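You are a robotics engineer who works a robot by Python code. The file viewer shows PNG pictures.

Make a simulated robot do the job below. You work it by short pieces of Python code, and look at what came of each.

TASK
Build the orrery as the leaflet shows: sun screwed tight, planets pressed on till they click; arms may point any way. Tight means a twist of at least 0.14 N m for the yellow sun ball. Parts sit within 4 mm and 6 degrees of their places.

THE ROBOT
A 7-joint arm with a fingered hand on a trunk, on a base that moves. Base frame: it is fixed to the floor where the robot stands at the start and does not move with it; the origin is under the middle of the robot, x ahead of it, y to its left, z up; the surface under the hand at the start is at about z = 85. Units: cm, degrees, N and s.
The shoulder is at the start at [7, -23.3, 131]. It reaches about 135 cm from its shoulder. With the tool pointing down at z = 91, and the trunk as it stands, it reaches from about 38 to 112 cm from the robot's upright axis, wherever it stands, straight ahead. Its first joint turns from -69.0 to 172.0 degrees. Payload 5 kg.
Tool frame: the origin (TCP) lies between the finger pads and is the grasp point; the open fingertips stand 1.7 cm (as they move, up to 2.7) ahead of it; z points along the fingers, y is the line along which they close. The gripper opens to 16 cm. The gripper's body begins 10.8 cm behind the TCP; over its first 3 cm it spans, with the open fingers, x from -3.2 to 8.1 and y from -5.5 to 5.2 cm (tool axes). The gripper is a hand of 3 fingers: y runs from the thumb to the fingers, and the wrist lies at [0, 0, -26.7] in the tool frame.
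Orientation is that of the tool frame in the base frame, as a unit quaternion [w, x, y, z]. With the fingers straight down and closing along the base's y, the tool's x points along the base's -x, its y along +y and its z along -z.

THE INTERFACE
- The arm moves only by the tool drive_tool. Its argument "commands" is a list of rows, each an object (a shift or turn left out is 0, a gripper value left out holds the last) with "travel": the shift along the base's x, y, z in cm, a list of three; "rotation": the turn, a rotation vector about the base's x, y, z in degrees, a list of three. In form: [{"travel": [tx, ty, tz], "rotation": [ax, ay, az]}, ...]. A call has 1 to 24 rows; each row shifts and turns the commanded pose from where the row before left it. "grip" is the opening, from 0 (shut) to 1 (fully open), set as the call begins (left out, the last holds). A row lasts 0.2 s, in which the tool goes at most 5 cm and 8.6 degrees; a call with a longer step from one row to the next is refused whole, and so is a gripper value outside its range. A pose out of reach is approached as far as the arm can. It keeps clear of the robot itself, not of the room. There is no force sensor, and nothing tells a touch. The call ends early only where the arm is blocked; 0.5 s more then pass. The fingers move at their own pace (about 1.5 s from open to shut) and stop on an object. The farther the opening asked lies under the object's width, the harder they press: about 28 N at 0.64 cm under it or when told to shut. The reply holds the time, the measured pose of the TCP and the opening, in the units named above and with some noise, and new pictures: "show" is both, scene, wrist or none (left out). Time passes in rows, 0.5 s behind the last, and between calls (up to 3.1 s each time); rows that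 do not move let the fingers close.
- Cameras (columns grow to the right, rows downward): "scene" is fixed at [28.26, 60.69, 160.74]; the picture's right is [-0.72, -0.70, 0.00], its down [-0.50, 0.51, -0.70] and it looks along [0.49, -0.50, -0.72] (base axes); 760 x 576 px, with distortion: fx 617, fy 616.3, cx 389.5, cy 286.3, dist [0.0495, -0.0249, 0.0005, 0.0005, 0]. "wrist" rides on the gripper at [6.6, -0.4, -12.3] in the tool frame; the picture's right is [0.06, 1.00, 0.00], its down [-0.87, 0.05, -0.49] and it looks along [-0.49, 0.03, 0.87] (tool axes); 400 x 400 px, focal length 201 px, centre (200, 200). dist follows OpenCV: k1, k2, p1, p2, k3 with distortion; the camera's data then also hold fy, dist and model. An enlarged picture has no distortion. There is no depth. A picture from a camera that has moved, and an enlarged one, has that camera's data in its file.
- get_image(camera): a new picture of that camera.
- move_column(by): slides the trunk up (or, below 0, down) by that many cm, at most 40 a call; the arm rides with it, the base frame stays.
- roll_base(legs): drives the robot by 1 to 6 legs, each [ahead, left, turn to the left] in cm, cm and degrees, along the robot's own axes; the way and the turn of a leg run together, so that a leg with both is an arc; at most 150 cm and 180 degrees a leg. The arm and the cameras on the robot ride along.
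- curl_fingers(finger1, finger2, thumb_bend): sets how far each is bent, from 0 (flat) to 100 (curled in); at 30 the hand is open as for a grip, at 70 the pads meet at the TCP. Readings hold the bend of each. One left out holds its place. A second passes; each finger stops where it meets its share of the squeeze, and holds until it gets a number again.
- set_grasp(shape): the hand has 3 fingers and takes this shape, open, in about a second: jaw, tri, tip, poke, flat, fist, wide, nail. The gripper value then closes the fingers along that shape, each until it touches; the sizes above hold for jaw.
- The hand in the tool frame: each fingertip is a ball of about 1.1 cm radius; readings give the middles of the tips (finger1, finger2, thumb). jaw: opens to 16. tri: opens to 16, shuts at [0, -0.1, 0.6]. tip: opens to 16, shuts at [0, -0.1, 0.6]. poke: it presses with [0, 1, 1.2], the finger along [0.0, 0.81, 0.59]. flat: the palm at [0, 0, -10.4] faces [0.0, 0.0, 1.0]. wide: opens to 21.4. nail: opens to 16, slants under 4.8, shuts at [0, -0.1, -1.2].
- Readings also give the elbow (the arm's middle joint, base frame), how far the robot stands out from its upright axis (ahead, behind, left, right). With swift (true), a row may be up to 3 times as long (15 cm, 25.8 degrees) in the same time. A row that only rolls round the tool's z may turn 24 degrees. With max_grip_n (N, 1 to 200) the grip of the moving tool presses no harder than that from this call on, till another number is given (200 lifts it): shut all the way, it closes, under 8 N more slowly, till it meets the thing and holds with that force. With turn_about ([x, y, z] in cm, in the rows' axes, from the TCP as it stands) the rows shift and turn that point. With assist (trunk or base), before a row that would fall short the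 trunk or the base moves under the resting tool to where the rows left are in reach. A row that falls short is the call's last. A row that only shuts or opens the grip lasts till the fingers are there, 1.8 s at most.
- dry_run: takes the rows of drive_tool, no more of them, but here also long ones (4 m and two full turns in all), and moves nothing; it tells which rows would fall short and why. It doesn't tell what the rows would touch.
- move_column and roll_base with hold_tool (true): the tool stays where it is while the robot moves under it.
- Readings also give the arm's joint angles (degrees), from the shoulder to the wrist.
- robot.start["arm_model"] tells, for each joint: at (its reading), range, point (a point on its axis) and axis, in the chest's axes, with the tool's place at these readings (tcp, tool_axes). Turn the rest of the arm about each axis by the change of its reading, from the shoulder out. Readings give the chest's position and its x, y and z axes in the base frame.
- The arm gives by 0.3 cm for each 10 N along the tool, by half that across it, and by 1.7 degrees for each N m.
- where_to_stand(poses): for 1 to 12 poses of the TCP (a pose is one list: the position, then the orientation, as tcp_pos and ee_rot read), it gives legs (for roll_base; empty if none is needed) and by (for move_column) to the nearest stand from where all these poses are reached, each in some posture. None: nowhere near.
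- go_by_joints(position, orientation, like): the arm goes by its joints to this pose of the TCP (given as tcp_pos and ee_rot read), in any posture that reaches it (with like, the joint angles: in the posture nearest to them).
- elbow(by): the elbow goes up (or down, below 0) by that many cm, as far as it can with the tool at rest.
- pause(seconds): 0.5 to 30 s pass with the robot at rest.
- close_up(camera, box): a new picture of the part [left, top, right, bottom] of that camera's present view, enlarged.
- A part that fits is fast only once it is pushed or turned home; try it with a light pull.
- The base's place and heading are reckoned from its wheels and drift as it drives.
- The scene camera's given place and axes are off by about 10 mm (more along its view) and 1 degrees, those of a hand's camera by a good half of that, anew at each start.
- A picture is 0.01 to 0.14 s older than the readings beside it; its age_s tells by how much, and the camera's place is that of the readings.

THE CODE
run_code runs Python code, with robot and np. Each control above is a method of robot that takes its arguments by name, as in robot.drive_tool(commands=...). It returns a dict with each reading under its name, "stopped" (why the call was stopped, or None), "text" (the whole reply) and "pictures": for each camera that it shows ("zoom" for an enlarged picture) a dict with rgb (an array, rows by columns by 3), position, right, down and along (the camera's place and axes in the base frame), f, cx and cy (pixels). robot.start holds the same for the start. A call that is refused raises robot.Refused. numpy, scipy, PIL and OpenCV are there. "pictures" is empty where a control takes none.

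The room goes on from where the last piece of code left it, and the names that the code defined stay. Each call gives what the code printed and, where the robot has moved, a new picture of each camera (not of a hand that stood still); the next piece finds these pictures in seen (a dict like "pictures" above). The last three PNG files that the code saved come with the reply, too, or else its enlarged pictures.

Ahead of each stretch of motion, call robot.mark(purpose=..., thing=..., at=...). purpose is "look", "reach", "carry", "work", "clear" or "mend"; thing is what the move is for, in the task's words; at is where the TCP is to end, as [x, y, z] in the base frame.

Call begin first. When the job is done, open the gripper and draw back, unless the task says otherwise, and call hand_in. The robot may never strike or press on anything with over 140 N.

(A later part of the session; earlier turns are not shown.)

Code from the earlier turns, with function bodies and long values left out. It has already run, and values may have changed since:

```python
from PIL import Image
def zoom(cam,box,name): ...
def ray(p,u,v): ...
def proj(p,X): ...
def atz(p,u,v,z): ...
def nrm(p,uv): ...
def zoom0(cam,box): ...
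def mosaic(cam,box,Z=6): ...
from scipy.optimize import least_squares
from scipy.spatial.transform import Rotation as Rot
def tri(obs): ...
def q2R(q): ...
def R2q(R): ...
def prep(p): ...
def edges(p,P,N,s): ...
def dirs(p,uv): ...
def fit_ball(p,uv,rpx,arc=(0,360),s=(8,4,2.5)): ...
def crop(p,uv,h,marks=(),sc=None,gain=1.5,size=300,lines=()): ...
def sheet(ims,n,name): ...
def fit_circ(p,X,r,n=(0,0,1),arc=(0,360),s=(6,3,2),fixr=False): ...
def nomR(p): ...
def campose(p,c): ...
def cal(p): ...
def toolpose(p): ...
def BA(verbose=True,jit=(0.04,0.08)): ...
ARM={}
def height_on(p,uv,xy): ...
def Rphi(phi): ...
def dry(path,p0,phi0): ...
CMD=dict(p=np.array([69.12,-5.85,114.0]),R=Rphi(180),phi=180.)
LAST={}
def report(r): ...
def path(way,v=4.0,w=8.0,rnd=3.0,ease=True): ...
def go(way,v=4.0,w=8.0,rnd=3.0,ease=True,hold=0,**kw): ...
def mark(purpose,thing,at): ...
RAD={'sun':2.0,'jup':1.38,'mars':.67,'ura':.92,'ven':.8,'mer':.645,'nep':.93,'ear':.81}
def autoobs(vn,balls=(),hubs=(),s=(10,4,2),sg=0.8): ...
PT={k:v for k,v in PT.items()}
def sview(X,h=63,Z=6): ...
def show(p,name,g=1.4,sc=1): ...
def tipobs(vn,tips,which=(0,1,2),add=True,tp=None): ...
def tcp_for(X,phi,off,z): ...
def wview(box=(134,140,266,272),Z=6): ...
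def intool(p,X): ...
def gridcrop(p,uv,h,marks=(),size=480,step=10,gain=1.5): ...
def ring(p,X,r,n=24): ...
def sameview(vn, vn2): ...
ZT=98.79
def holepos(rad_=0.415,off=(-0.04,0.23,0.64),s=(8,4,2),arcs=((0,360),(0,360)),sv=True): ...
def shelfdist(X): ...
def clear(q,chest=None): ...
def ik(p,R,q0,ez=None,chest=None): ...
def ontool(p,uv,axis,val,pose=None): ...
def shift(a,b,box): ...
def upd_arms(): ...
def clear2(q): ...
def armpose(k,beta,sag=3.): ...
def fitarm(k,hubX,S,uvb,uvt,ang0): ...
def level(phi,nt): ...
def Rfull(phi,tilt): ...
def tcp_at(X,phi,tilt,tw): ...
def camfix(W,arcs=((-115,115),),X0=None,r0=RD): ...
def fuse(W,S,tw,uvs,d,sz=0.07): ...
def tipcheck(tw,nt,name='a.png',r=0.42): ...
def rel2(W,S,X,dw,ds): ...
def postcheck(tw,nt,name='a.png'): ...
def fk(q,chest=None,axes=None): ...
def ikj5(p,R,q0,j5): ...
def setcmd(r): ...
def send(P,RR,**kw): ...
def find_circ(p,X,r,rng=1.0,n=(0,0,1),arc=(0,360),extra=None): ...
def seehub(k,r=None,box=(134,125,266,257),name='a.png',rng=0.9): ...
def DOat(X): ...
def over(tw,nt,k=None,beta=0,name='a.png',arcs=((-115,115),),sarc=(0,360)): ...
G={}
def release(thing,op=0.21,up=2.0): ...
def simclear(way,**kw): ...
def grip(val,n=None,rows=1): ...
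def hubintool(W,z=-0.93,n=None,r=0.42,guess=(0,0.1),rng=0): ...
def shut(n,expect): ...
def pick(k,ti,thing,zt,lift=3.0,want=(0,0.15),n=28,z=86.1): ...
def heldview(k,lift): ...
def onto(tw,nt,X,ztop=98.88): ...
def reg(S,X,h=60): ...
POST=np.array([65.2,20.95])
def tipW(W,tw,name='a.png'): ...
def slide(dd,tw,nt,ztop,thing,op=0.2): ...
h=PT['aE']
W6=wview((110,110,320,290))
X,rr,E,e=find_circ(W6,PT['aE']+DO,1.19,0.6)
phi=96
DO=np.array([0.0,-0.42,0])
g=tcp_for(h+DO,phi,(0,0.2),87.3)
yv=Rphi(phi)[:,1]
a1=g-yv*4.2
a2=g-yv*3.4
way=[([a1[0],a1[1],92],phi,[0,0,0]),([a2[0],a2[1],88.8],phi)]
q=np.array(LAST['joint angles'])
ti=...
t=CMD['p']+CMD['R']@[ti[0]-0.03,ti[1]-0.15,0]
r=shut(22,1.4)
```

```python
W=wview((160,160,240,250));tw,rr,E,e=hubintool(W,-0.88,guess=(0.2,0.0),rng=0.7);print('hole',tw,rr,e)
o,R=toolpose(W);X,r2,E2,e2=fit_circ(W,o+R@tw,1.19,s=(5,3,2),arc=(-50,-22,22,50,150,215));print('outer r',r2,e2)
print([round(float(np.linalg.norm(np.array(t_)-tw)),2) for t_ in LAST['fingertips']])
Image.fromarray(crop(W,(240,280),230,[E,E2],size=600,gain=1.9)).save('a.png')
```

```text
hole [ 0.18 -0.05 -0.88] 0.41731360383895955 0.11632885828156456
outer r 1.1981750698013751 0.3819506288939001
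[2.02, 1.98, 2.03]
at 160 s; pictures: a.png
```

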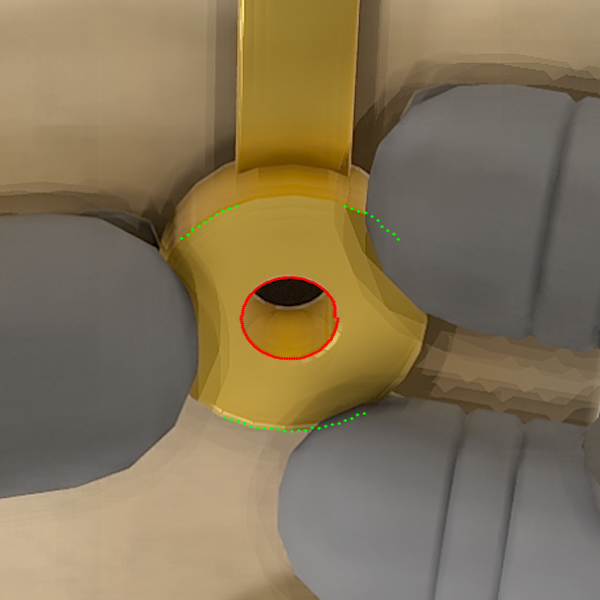

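```python
mark('carry','Earth arm',[*POST,93.9])
go([(t+[0,0,0.9],phi),(t-yv*3.4+[0,0,2.6],phi),(t-yv*4.4+[0,0,6.5],phi)],v=1.6,rnd=0.8)
print(clear2(np.array(LAST['joint angles'])))
def heldW(k,beta,z=-0.92):
    """hole, pin foot and pin tip of the held arm in the wrist view"""
    W=wview((160,160,240,250));tw,rr,E,e=hubintool(W,z,guess=(0.0,0.12),rng=0.6);print('hole',tw,rr,e)
    o,R=toolpose(W);a=ARM[k];u=np.array([np.cos(np.radians(beta)),-np.sin(np.radians(beta)),0])
    B=tw+a['L']*u+[0,0,0.6];T=tw+a['L']*u-[0,0,a['top']-0.88]
    c=(proj(W,o+R@(B+T)/2)[0]-[W['cx'],W['cy']])/6+200;Wp=wview((int(c[0]-33),int(c[1]-33),int(c[0]-33)+66,int(c[1]-33)+66))
    m=CMD['p']-DO+CMD['R']@(B+T)/2;Sp=sview(m);G.update(Wp=Wp,Sp=Sp)
    sheet([crop(W,(240,280),220,[E],size=440),gridcrop(Wp,(198,198),198,[proj(Wp,o+R@B),proj(Wp,o+R@T)],size=440,step=20),gridcrop(Sp,proj(Sp,m)[0],110,[proj(Sp,CMD['p']-DO+CMD['R']@B),proj(Sp,CMD['p']-DO+CMD['R']@T)],size=440,step=20)],3,'a.png')
    print('wrist foot,tip',proj(Wp,o+R@B),proj(Wp,o+R@T),'scene',proj(Sp,CMD['p']-DO+CMD['R']@B),proj(Sp,CMD['p']-DO+CMD['R']@T));return tw,W
tw,W=heldW('aE',1,-0.88)
```

```text
t 161.5 tcp [85.96, -7.77, 92.58] err [ 0.07  0.14 -0.08] rot [ 0.09 -0.24 -0.32] w 0.69 tips [[1.52, 1.62, -1.07], [-1.49, 0.95, -1.28], [0.02, -1.91, -1.17]] j [127.0, 33.8, -126.3, 94.8, -73.8, 28.2, 152.5] 
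4.91
hole [ 0.23  0.02 -0.88] 0.42198357439167294 0.3839383422521739
wrist foot,tip [[195.33 198.61]] [[216.92 203.17]] scene [[376.62 346.47]] [[379.53 228.82]]
at 162 s; pictures: scene, wrist, a.png
```

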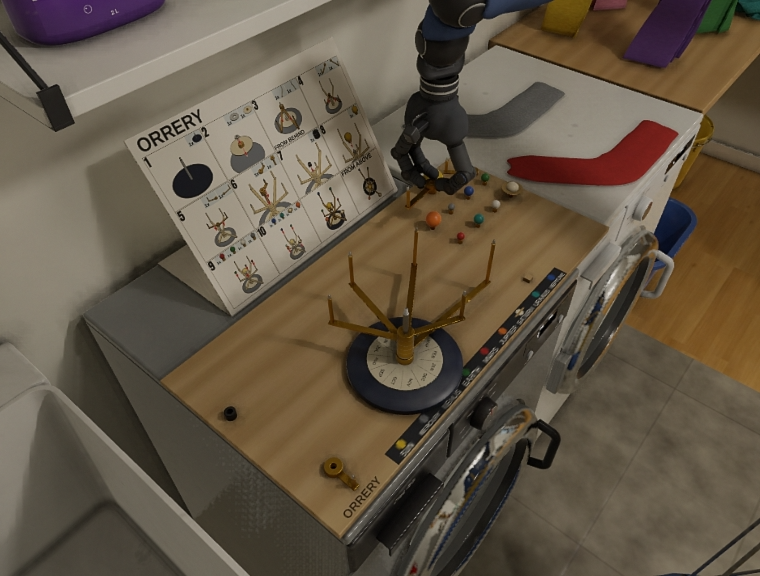

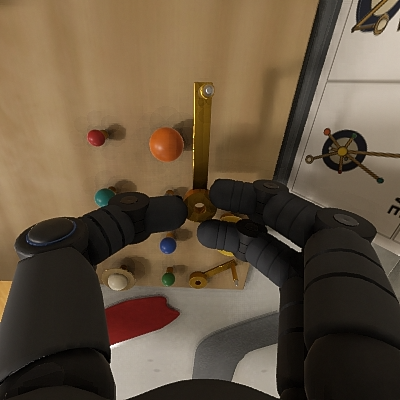

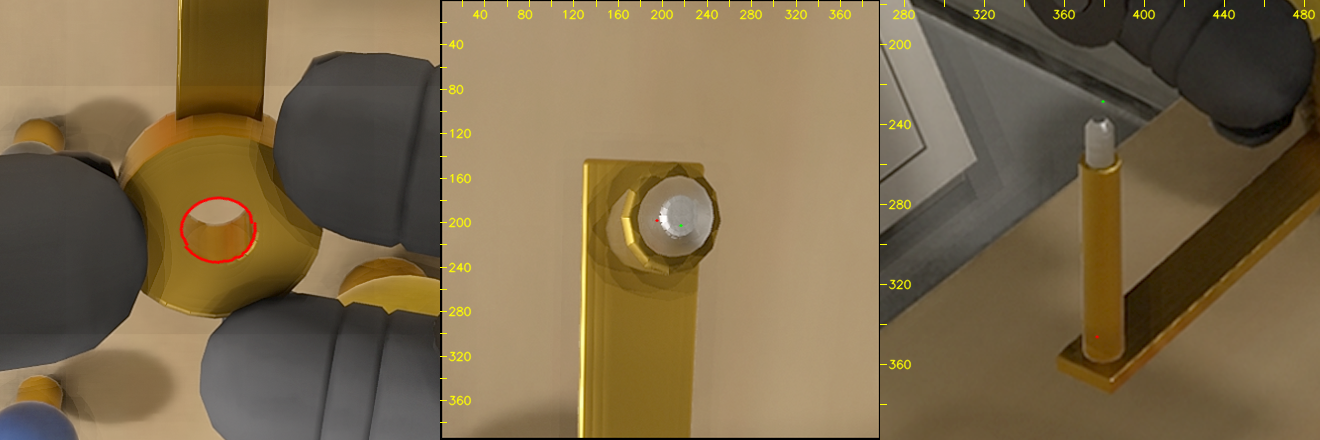

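```python
def fitW(k,tw,beta,wb=None,wt=None,sb=None,st_=None):
    a=ARM[k];B=np.array([a['L'],0,-0.6]);T=np.array([a['L'],0,a['top']-0.88]);Wp,Sp=G['Wp'],G['Sp'];o,R=toolpose(Wp);F=np.diag([1,-1,-1.])
    Rm=lambda x:F@Rot.from_euler('ZYX',x[:3],degrees=True).as_matrix()
    def f(x):
        r=[x[3:]/0.12]
        for uv,P in((wb,B),(wt,T)):
            if uv is not None: r.append((proj(Wp,o+R@(tw+Rm(x)@P))[0]-uv)/(4 if P is B else 2))
        for uv,P in((sb,B),(st_,T)):
            if uv is not None: r.append((proj(Sp,CMD['p']-DO+x[3:]+CMD['R']@(tw+Rm(x)@P))[0]-uv)/1.5)
        return np.concatenate(r)
    s=least_squares(f,[beta,0,0,0,0,0]);print('beta,sag,roll',s.x,'res',s.fun.round(1));return Rm(s.x)[:,2],s.x[0]
nt,beta=fitW('aE',tw,1,(182,192),(215,193),(379.5,353),(377.5,238));print(nt.round(3))
DO=np.array([-0.03,-0.25,0])
ph=128;tl=level(ph,nt);t=tcp_at(np.r_[POST,100.05]+DO,ph,tl,tw)
way=[([82,-6,101.3],102),([68,17,101.6],123,tl*0.8),(t+[0,0,1.6],ph,tl),(t,ph,tl)]
simclear(way,v=3.8,w=8.4,rnd=3)
go(way,v=3.8,w=8.4,rnd=3)
tw,X,W,S=over(tw,nt,None,beta,arcs=((-110,-20),(20,110)))
```

```text
beta,sag,roll [ 1.82  0.88  1.45 -0.02  0.05 -0.08] res [-0.2  0.4 -0.7  0.1  1.8 -0.  -0.2 -0.2  0.7  0.2 -1. ]
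[ 0.02  0.03 -1.  ]
shelf room min 4.5 end 20.62 [ 129.   15. -111.  105.  -69.   33.  155.]
t 164.6 tcp [65.41, 20.65, 99.12] err [ 0.1   0.12 -0.05] rot [ 0.09 -0.14 -0.47] w 0.73 tips [[1.52, 1.62, -1.07], [-1.48, 1.08, -1.11], [-0.02, -1.89, -1.32]] j [131.0, 15.0, -112.5, 105.7, -67.0, 33.7, 155.7] 
hole in tool [ 0.16  0.05 -0.88] 0.407 0.62 camfix [ 0.01  0.12 -0.05] 5.538 0.16
wrist [65.38 21.04 99.98] scene [65.38 21.02 99.98] 0.402 0.43
fused hole [65.38 21.03 99.99] off [0.18 0.08] tool [ 0.16  0.05 -0.88] res [-0.1 -0.1  0.  -0.2 -0.  -0.2 -0.1  0. ]
at 165 s; pictures: scene, wrist, a.png
```

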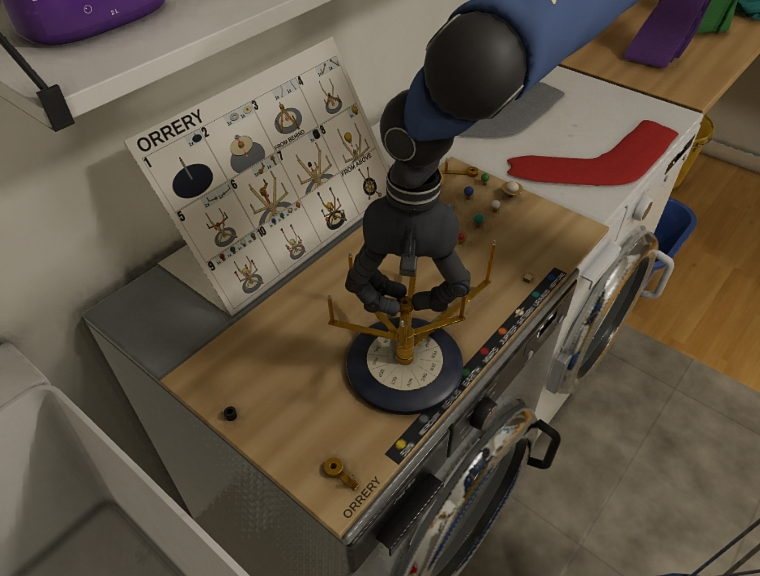

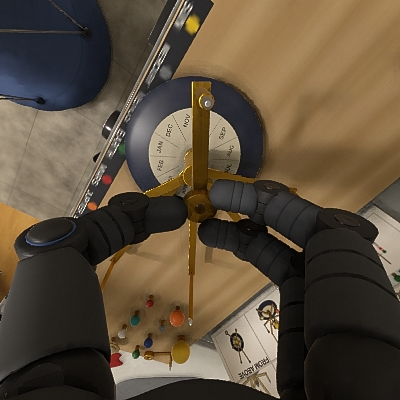

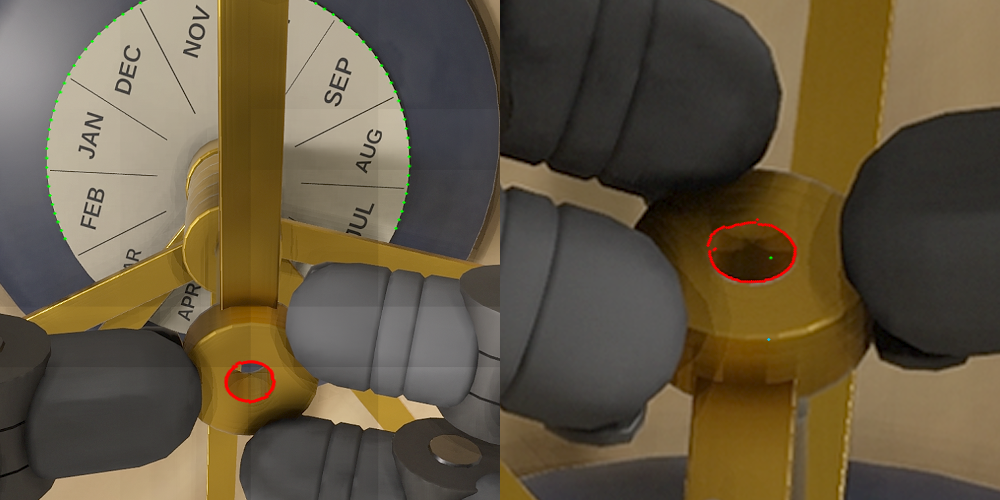

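```python
tw2,W=heldW('aE',beta,-0.88)
```

```text
hole [ 0.16  0.05 -0.88] 0.40887263154558795 0.5272360945516397
wrist foot,tip [[193.55 196.01]] [[211.1  205.28]] scene [[376.87 350.6 ]] [[385.04 218.53]]
at 165 s; pictures: a.png
```

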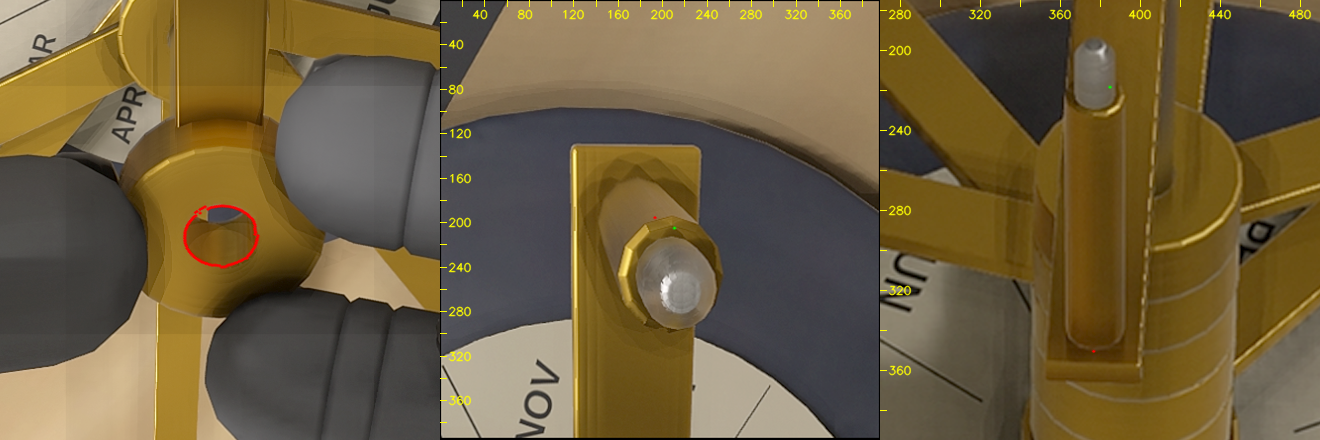

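```python
nt,beta=fitW('aE',tw2,beta,(175,185),(216,262),(377.5,340),(377.5,198));print(nt.round(3))
tw,W,S=onto(tw2,nt,X,98.9)
d=tipW(W,tw)
```

```text
beta,sag,roll [ 2.94 -4.17  2.51  0.07  0.16 -0.08] res [ 0.6  1.3 -0.7  0.3  2.   0.  -0.3  0.2  0.8  0.1 -1. ]
[-0.07  0.05 -1.  ]
t 165.7 tcp [65.19, 20.48, 98.09] err [-0.    0.08 -0.  ] rot [ 0.22 -0.11 -0.25] w 0.74 tips [[1.48, 1.68, -1.18], [-1.45, 1.07, -1.16], [-0.02, -1.89, -1.32]] j [131.6, 12.7, -113.1, 107.0, -68.5, 30.6, 157.2] 
hole in tool [ 0.15  0.04 -0.88] 0.412 0.21 uv [197.83 225.21] hole z 98.95800234169413 98.95673068677164
tip - hole (at equal height) [ 0.01 -0.03  0.  ] px [[-0.8  1.9]] 0.15 0.07
at 166 s; pictures: scene, wrist, a.png
```

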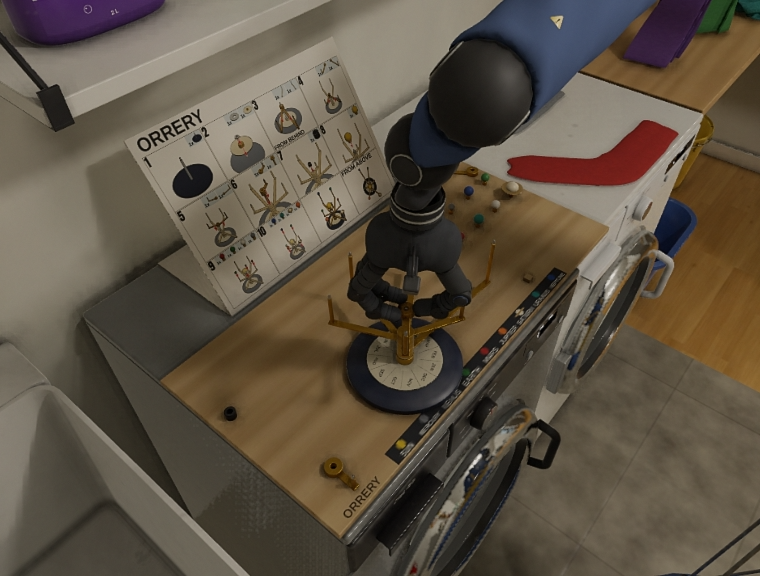

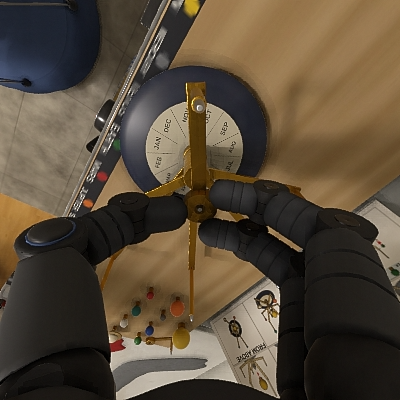

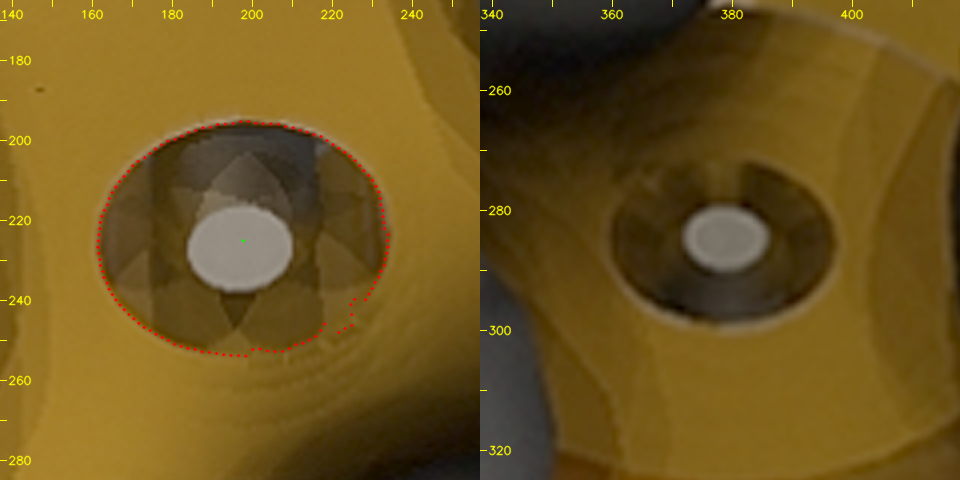

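```python
W,S=slide(np.array([0.02,-0.04]),tw,nt,94.97,'Earth arm')
```

```text
t 166.9 tcp [65.33, 20.43, 96.81] err [0.12 0.07 0.02] rot [ 0.22 -0.11 -0.25] w 0.79 tips [[1.48, 1.68, -1.18], [-1.45, 1.07, -1.16], [-0.02, -1.89, -1.32]] j [130.7, 12.9, -113.2, 107.5, -68.2, 29.4, 157.6] 
hub shift px [ 0.56 -0.62] tips 0.0
t 168.2 tcp [65.22, 20.5, 94.1] err [ 0.01  0.14 -0.  ] rot [ 0.22 -0.11 -0.25] w 0.8 tips [[1.48, 1.68, -1.18], [-1.45, 1.07, -1.16], [0.06, -2.02, -1.33]] j [128.7, 12.8, -113.5, 108.3, -67.6, 27.0, 158.5] 
t 169.5 tcp [65.22, 20.49, 94.07] err [ 0.01  0.13 -0.03] rot [ 0.27 -0.01 -0.25] w 3.06 tips [[1.52, 2.7, -1.07], [-1.47, 2.64, -1.11], [-0.01, -2.92, -1.3]] j [128.6, 12.8, -113.5, 108.3, -67.6, 27.0, 158.5]
at 170 s; pictures: scene, wrist, a.png
```

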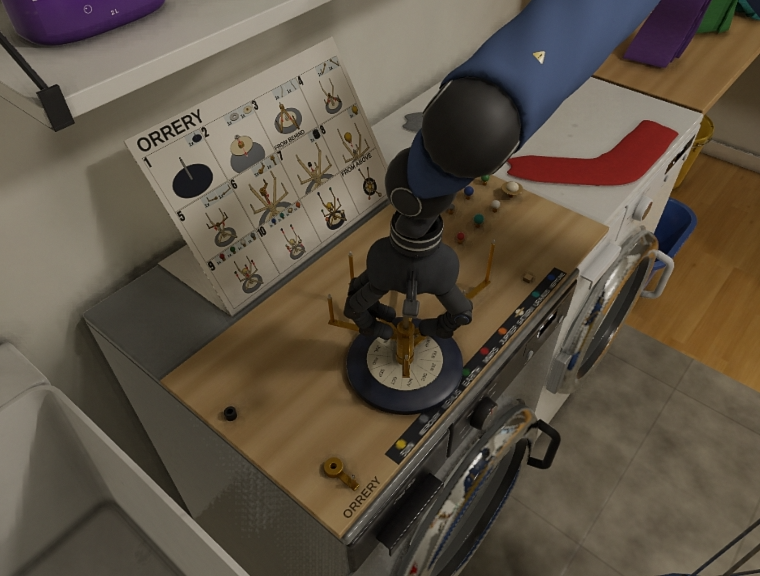

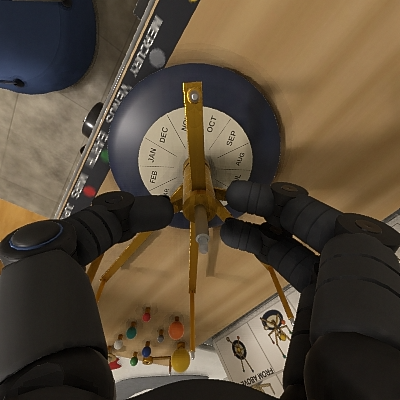

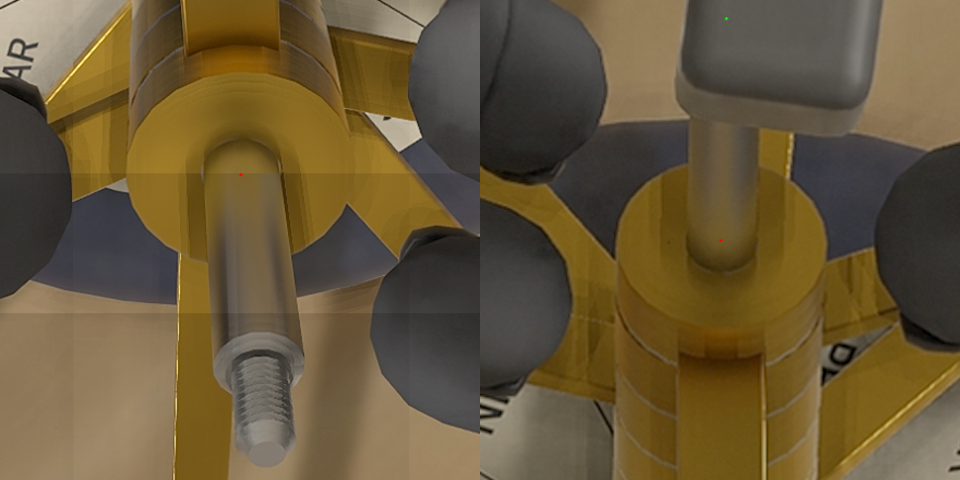

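```python
h=PT['aV'];DO=np.array([0.0,-0.42,0]);phi=374;g=tcp_for(h+DO,phi,(0,0.2),87.5);p=CMD['p'].copy()
mark('reach','Venus arm',[g[0],g[1],86.1])
way=[([p[0],p[1],101.8],130,[0,0,0]),([83,-19,101],350),([g[0]-1.2,g[1],93.2],phi),(g,phi)]
simclear(way,v=4,w=8.5,rnd=2)
way=way[:2]+[([85,-21.5,95.5],phi)]
go(way,v=4,w=8.5,rnd=2);print(clear2(np.array(LAST['joint angles'])))
way=[([g[0]-0.5,g[1],92.2],phi),(g,phi)]
if simclear(way,v=2.2,rnd=1)>2.2:
    go(way,v=2.2,rnd=1);print(clear2(np.array(LAST['joint angles'])))
    W,ti=seehub('aV',box=(100,120,300,280))
S=sview([*POST,94]);show(S,'b.png')
```

```text
shelf room min 4.57 end 5.11 [ 134.   38. -147.   95.  -61.   31. -133.]
t 176.6 tcp [85.13, -21.24, 95.42] err [ 0.13  0.26 -0.08] rot [-0.27  0.31 -0.22] w 3.05 tips [[1.52, 2.7, -1.07], [-1.47, 2.64, -1.11], [-0.01, -2.92, -1.3]] j [137.0, 40.7, -138.2, 97.0, -72.9, 31.5, -134.6] 
5.07
shelf room min 3.72 end 4.47 [ 130.   41. -140.   94.  -68.   27. -136.]
t 178.2 tcp [88.3, -22.57, 87.48] err [ 0.02  0.1  -0.02] rot [-0.38  0.3  -0.56] w 3.05 tips [[1.52, 2.7, -1.07], [-1.47, 2.64, -1.11], [-0.01, -2.92, -1.3]] j [128.5, 42.3, -136.0, 93.7, -70.9, 25.9, -136.2] 
4.07
aV wrist sees [ 88.12 -22.67  87.02] shift [-0.2  -0.23  0.  ] r 1.207 0.16 in tool [-0.12  0.11  0.41] cam-cmd [-0.06  0.14 -0.07]
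at 178 s; pictures: scene, wrist, a.png, b.png
```

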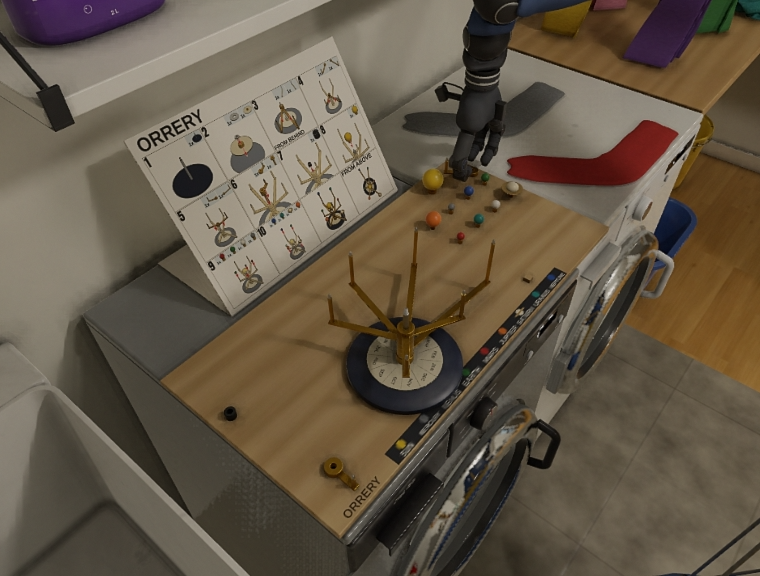

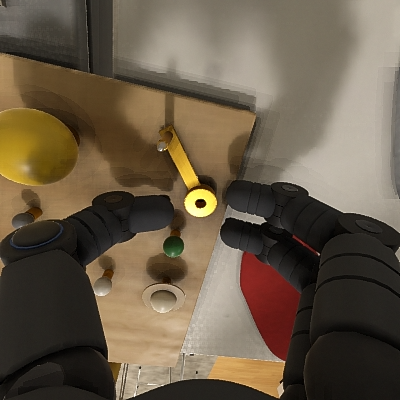

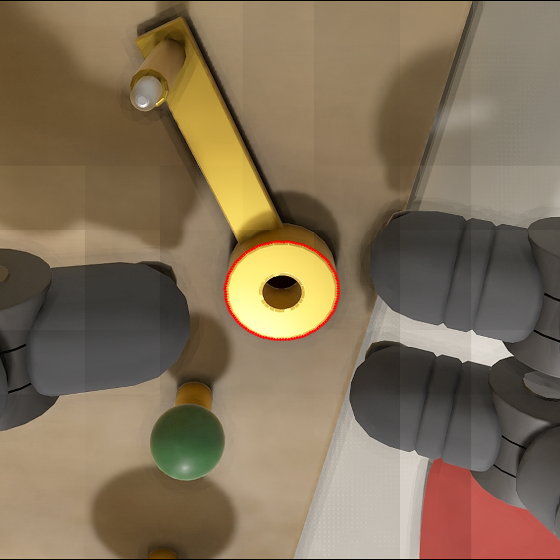

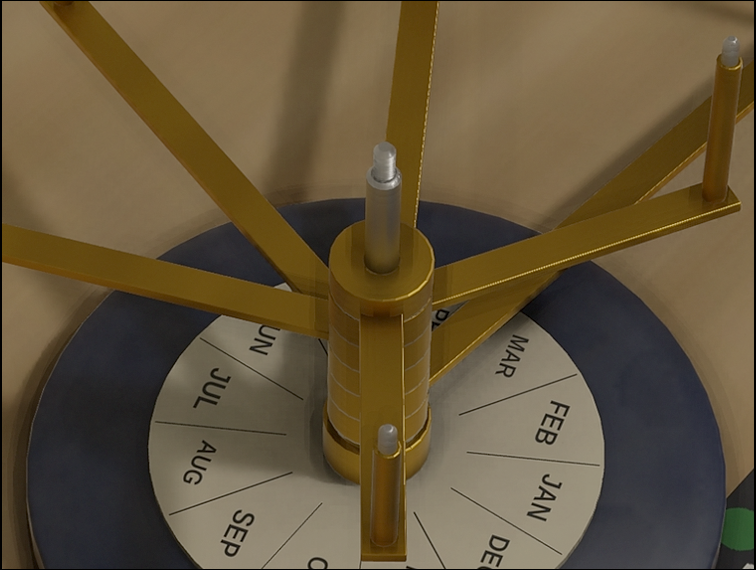

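```python
t=CMD['p']+CMD['R']@[ti[0]+0.0,ti[1]-0.15,0];t[2]=86.24
send([t+[0,0,0.9],t+[0,0,0.35],t],[CMD['R']]*3)
r=shut(16,1.45);assert 0.7<r['grip_width']<1.45
mark('carry','Venus arm',[*POST,94.8])
go([(t+[0,0,3.6],phi),(t+[-2.5,0,7],phi)],v=1.6,rnd=1.5)
print(clear2(np.array(LAST['joint angles'])))
tw,W=heldW('aV',27,-0.85)
```

```text
t 179.2 tcp [88.27, -22.48, 86.08] err [ 0.12  0.18 -0.16] rot [-0.38  0.3  -0.56] w 3.07 tips [[1.46, 2.71, -1.13], [-1.47, 2.64, -1.11], [0.01, -2.8, -1.29]] j [127.6, 42.5, -135.9, 94.0, -70.3, 25.1, -135.8] 
t 180.9 tcp [88.26, -22.46, 86.11] err [ 0.11  0.2  -0.13] rot [-0.38  0.3  -0.56] w 0.8 tips [[1.38, 1.27, -1.21], [-1.46, 1.4, -1.04], [0.06, -1.83, -1.33]] j [127.6, 42.5, -135.9, 94.0, -70.3, 25.1, -135.8] 
t 182.6 tcp [85.63, -22.39, 93.18] err [-0.02  0.27 -0.06] rot [-0.36  0.07 -0.56] w 0.78 tips [[1.38, 1.27, -1.21], [-1.46, 1.4, -1.04], [-0.03, -1.93, -1.2]] j [133.1, 43.3, -134.3, 96.3, -75.4, 27.9, -136.1] 
5.52
hole [-0.15 -0.02 -0.85] 0.41821632134536785 0.1450126407190895
wrist foot,tip [[230.51 160.53]] [[167.38 255.41]] scene [[376.54 330.22]] [[384.94 240.08]]
at 183 s; pictures: scene, wrist, a.png
```

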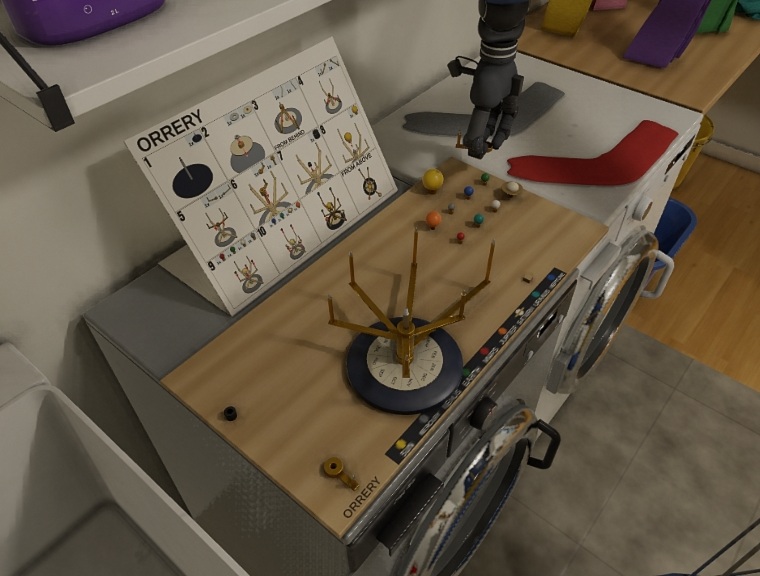

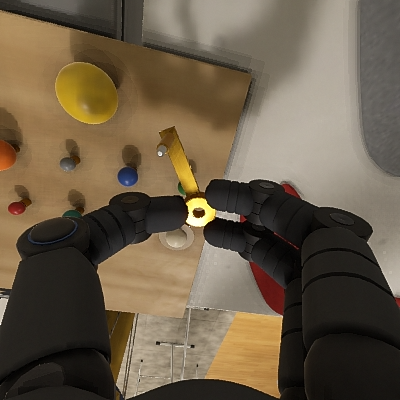

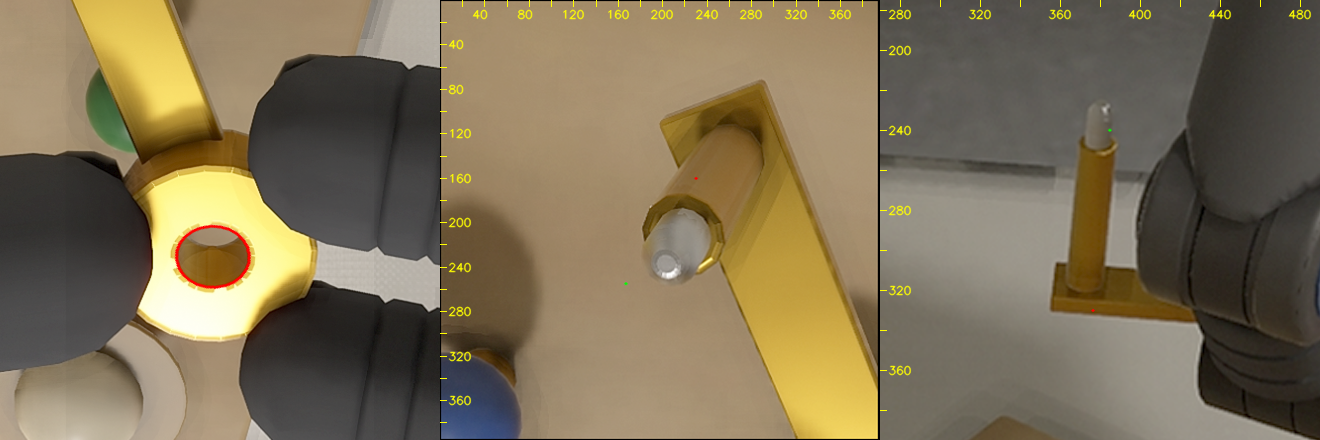

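```python
nt,beta=fitW('aV',tw,27,(260,141),(203,236),(373,317),(380.5,227));print(nt.round(3))
DO=np.array([-0.1,-0.35,0])
ph=315;tl=level(ph,nt);t=tcp_at(np.r_[POST,100.05]+DO,ph,tl,tw)
way=[([81,-17,101.3],364),([67.5,16,101.6],322,tl*0.8),(t+[0,0,1.6],ph,tl),(t,ph,tl)]
simclear(way,v=4,w=8.4,rnd=3)
go(way,v=4,w=8.4,rnd=3)
tw,X,W,S=over(tw,nt,None,beta,name='b.png',arcs=((-110,110),))
tw2,W=heldW('aV',beta,tw[2])
```

```text
beta,sag,roll [23.22  0.46 -0.68  0.18 -0.02  0.19] res [ 1.5 -0.1  1.6  0.7  1.5  0.2  0.2  0.2  0.2  0.2  0.5]
[ 0.   -0.01 -1.  ]
shelf room min 5.95 end 20.8 [ 126.   15. -107.  104.  -75.   32.  -34.]
t 186.0 tcp [65.39, 20.61, 99.15] err [ 0.19  0.12 -0.05] rot [-0.5   0.58 -0.43] w 0.74 tips [[1.51, 1.36, -1.08], [-1.46, 1.4, -1.04], [-0.01, -1.88, -1.32]] j [129.9, 14.2, -111.2, 104.4, -70.2, 34.3, -32.8] 
hole in tool [-0.13 -0.   -0.85] 0.419 0.2 camfix [-0.08 -0.02 -0.03] 5.531 0.3
wrist [ 65.33  20.96 100.06] scene [ 65.37  20.94 100.06] 0.414 0.1
fused hole [ 65.35  20.95 100.08] off [0.15 0.  ] tool [-0.11 -0.   -0.88] res [ 0.2  0.  -0.   0.1 -0.4  0.6  0.2  0.1]
hole [-0.13 -0.   -0.85] 0.4195954658806757 0.1272307142504951
wrist foot,tip [[221.2  163.84]] [[167.79 254.83]] scene [[381.29 335.84]] [[383.26 233.34]]
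at 186 s; pictures: scene, wrist, b.png, a.png
```

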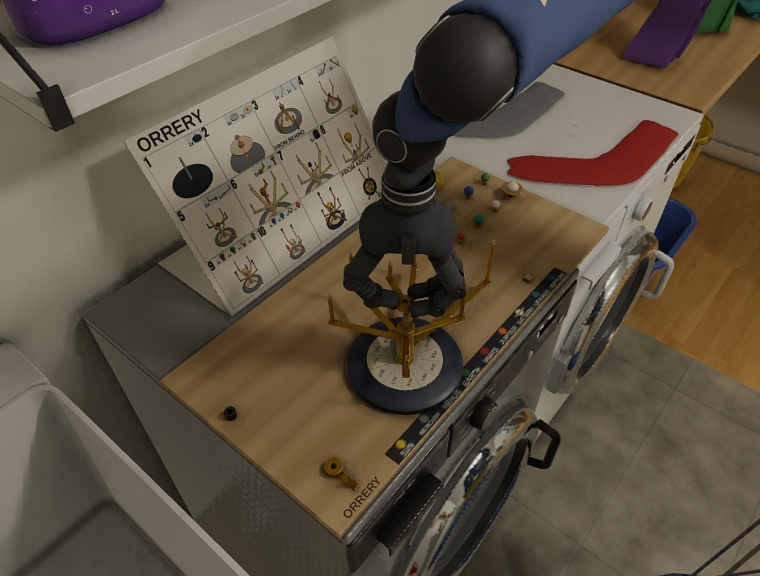

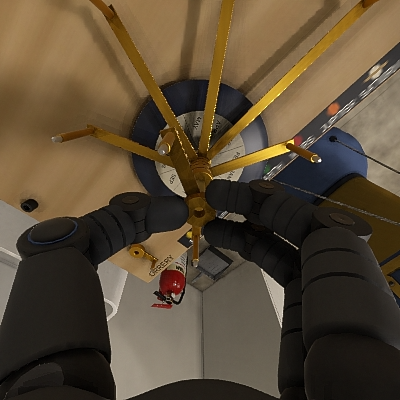

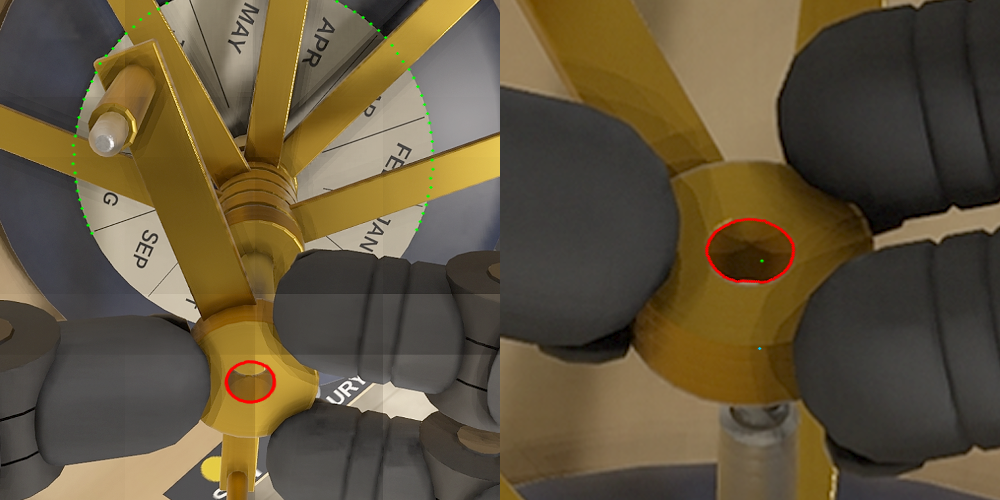

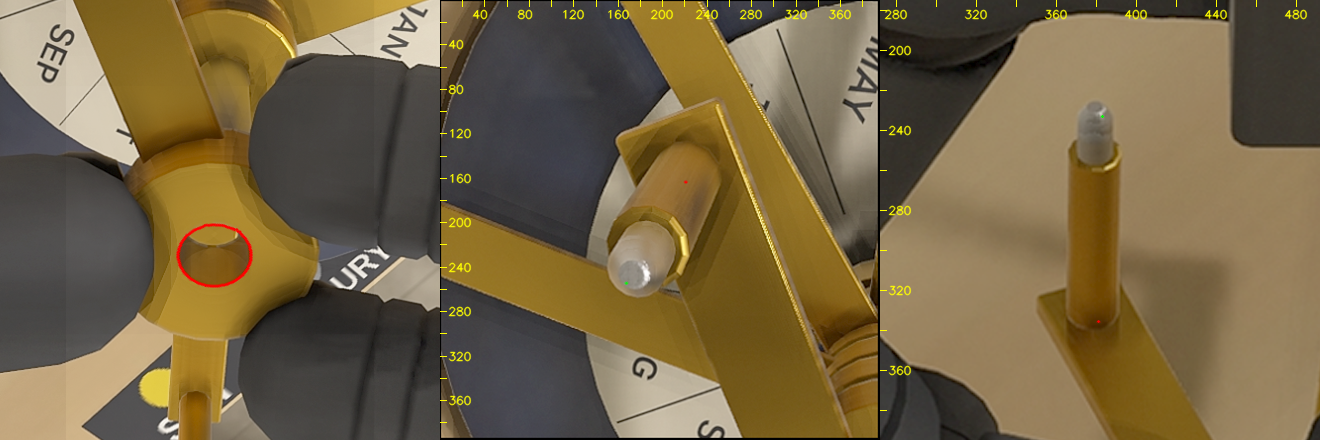

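```python
nt=np.array([0.0,0.0,-1.0])
tw,W,S=onto(np.array([-0.12,0,-0.87]),nt,X,98.85)
d=tipW(W,tw)
```

```text
t 187.0 tcp [65.15, 20.55, 98.07] err [0.11 0.07 0.1 ] rot [-0.17  0.19 -0.28] w 0.72 tips [[1.51, 1.36, -1.08], [-1.46, 1.4, -1.04], [-0.01, -1.88, -1.32]] j [129.5, 14.0, -111.9, 104.9, -69.2, 34.1, -32.2] 
hole in tool [-0.11  0.   -0.87] 0.419 0.1 uv [193.   243.76] hole z 98.94 98.87967865476573
tip - hole (at equal height) [ 0.14 -0.06  0.  ] px [[ -4.4 -10.7]] 0.151 0.06
at 187 s; pictures: scene, wrist, a.png
```

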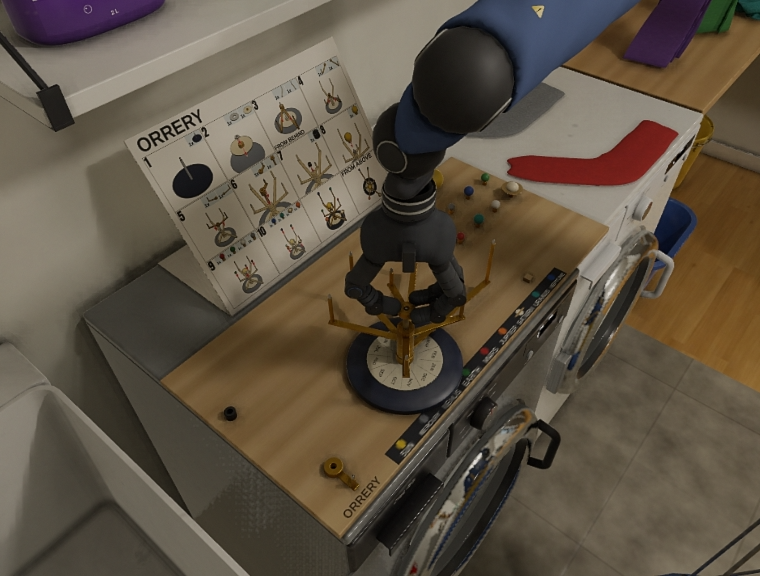

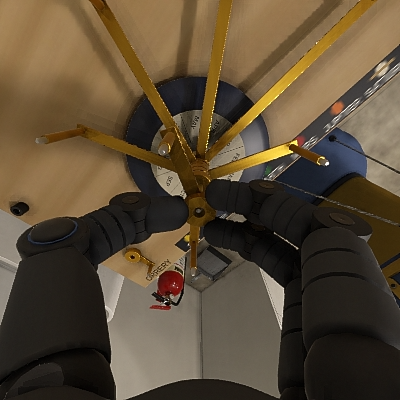

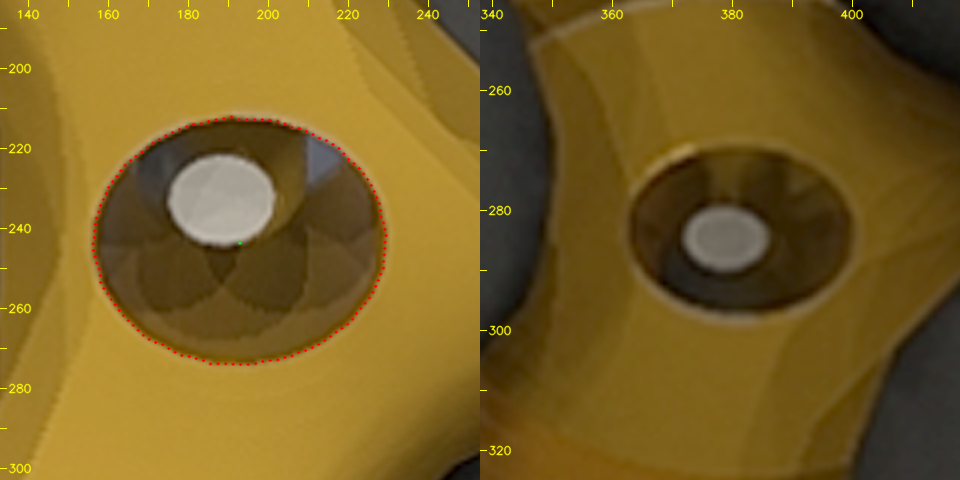

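```python
dd=rel2(W,S,np.r_[POST,ZT],(-4.4,-10.7),(-2.8,1.0))
W,S=slide(dd,tw,nt,95.76,'Venus arm')
```

```text
offset [ 0.09 -0.01 -0.11] res [-0.1 -0.   0.1 -0. ]
t 188.4 tcp [65.2, 20.68, 96.58] err [ 0.07  0.21 -0.09] rot [-0.27  0.24 -0.28] w 0.72 tips [[1.51, 1.36, -1.08], [-1.46, 1.4, -1.04], [-0.01, -1.88, -1.32]] j [128.6, 14.0, -112.1, 105.3, -68.8, 32.9, -31.8] 
hub shift px [-1.33 -0.21] tips 0.0
t 189.3 tcp [65.22, 20.6, 94.78] err [ 0.09  0.13 -0.11] rot [-0.27  0.24 -0.28] w 0.71 tips [[1.51, 1.36, -1.08], [-1.46, 1.4, -1.04], [-0.01, -1.88, -1.32]] j [127.3, 14.0, -112.4, 105.8, -68.3, 31.4, -31.2] 
t 190.7 tcp [65.21, 20.61, 94.79] err [ 0.08  0.14 -0.1 ] rot [-0.27  0.24 -0.28] w 3.06 tips [[1.56, 2.62, -1.08], [-1.42, 2.68, -1.18], [0.0, -2.8, -1.3]] j [127.3, 14.0, -112.4, 105.8, -68.3, 31.4, -31.2]
at 191 s; pictures: scene, wrist, a.png
```

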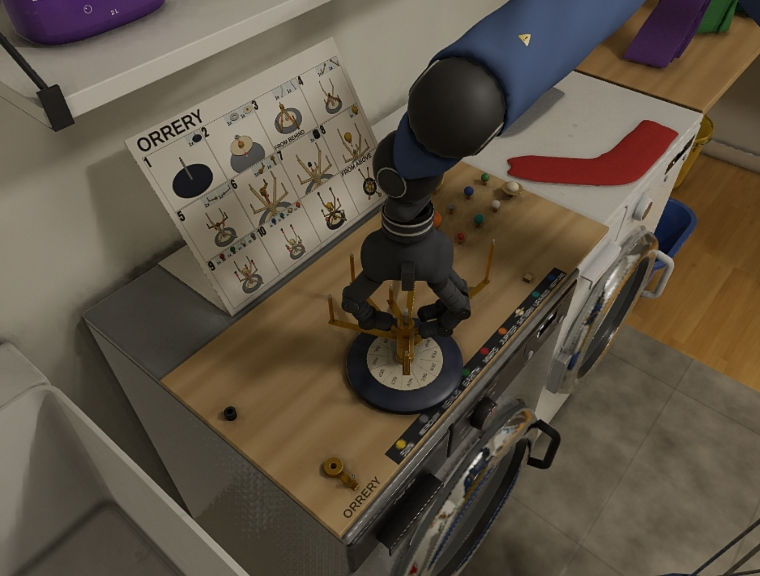

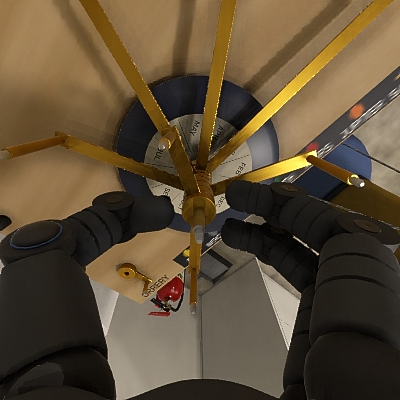

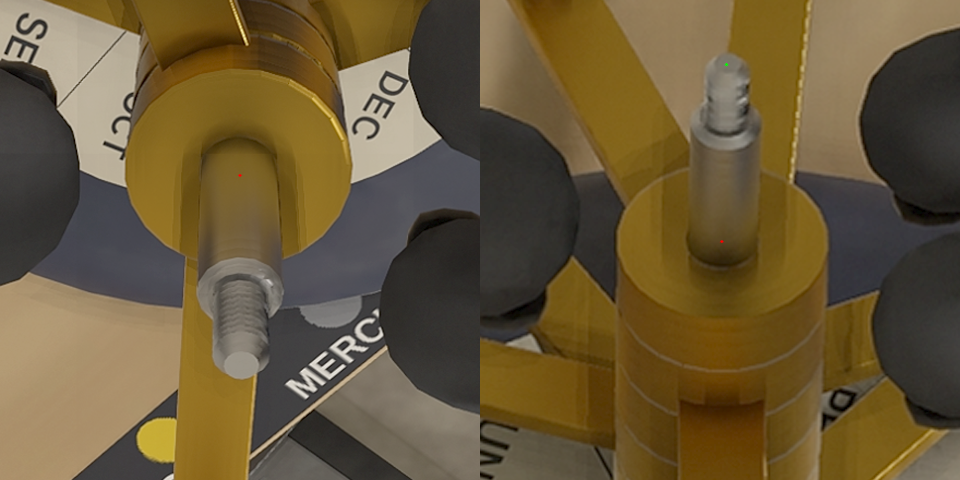

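```python
h=PT['aMe'];DO=np.array([0.0,-0.42,0]);phi=361;g=tcp_for(h+DO,phi,(0,0.2),87.5);p=CMD['p'].copy()
mark('reach','Mercury arm',[g[0],g[1],86.1])
way=[([p[0],p[1],101.8],316,[0,0,0]),([g[0],g[1],100.5],phi),(g,phi)]
go(way,v=3.8,w=8.4,rnd=2.5)
W,ti=seehub('aMe',box=(120,120,280,280))
```

```text
t 193.5 tcp [60.29, 39.25, 87.51] err [0.15 0.19 0.01] rot [-0.34  0.11 -0.2 ] w 3.06 tips [[1.56, 2.62, -1.08], [-1.42, 2.68, -1.18], [0.0, -2.8, -1.3]] j [124.1, -5.9, -115.4, 93.1, -59.2, 32.3, -67.7] 
aMe wrist sees [60.34 38.81 87.02] shift [ 0.2  -0.48  0.  ] r 1.208 0.23 in tool [-0.01  0.41  0.48] cam-cmd [ 0.21  0.15 -0.  ]
at 194 s; pictures: scene, wrist, a.png
```

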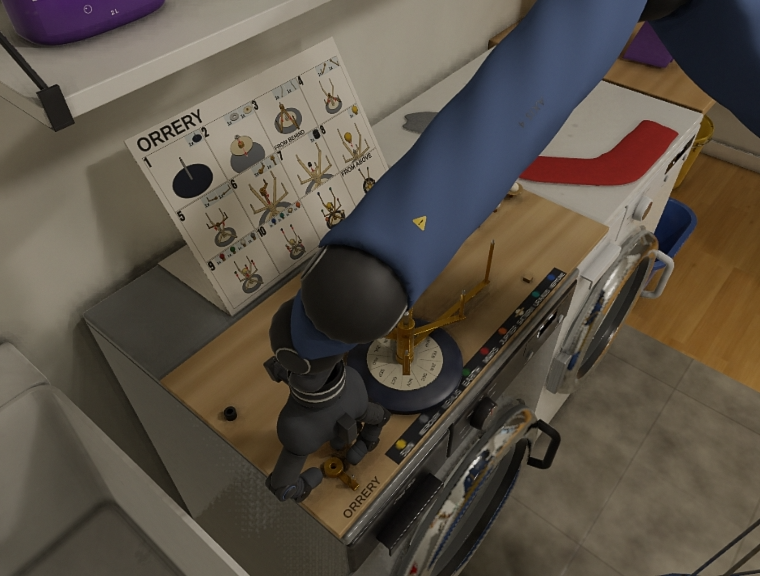

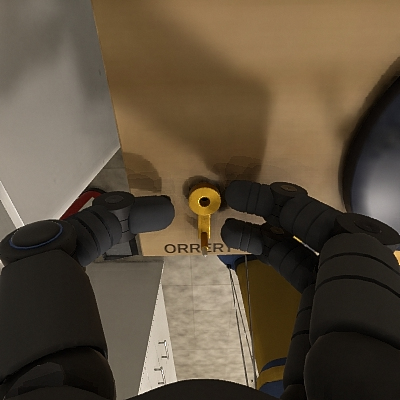

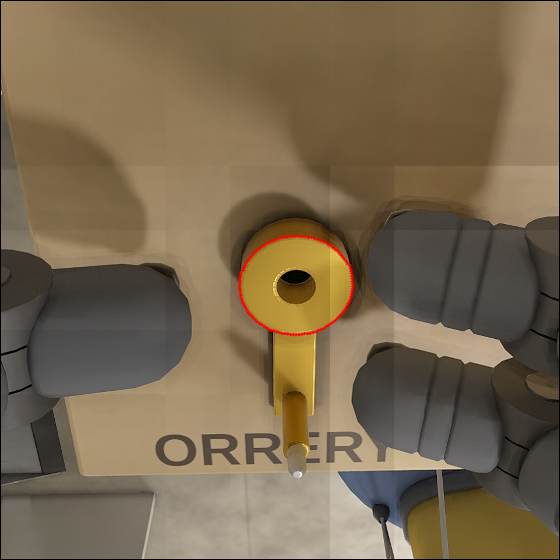

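```python
t=CMD['p']+CMD['R']@[ti[0]+0.03,ti[1]-0.12,0];t[2]=86.17
send([t+[0,0,0.9],t+[0,0,0.35],t],[CMD['R']]*3)
r=shut(16,1.45);assert 0.7<r['grip_width']<1.45
mark('carry','Mercury arm',[*POST,95.7])
go([(t+[0,0,5],phi)],v=1.8)
tw,W=heldW('aMe',183,-0.88)
```

```text
t 194.6 tcp [60.25, 38.98, 86.08] err [ 0.08  0.21 -0.09] rot [-0.23  0.23 -0.2 ] w 3.06 tips [[1.56, 2.62, -1.08], [-1.42, 2.68, -1.18], [0.0, -2.8, -1.3]] j [123.2, -5.7, -115.8, 93.6, -58.8, 31.2, -67.5] 
t 196.8 tcp [60.25, 38.97, 86.12] err [ 0.08  0.2  -0.05] rot [-0.34  0.11 -0.2 ] w 1.16 tips [[1.44, 1.44, -1.12], [-1.47, 1.51, -1.18], [-0.01, -1.92, -1.4]] j [123.3, -5.7, -115.8, 93.6, -58.8, 31.2, -67.5] 
t 198.1 tcp [60.24, 38.96, 90.94] err [ 0.07  0.19 -0.23] rot [-0.23  0.11 -0.2 ] w 1.15 tips [[1.44, 1.44, -1.12], [-1.51, 1.64, -1.19], [-0.01, -1.92, -1.4]] j [126.6, -5.3, -114.7, 92.9, -59.9, 35.0, -68.4] 
hole [-0.04  0.12 -0.88] 0.42101852935188594 0.38840667487660097
wrist foot,tip [[199.77 125.48]] [[201.67 287.1 ]] scene [[384.08 316.81]] [[378.04 250.58]]
at 198 s; pictures: scene, wrist, a.png
```

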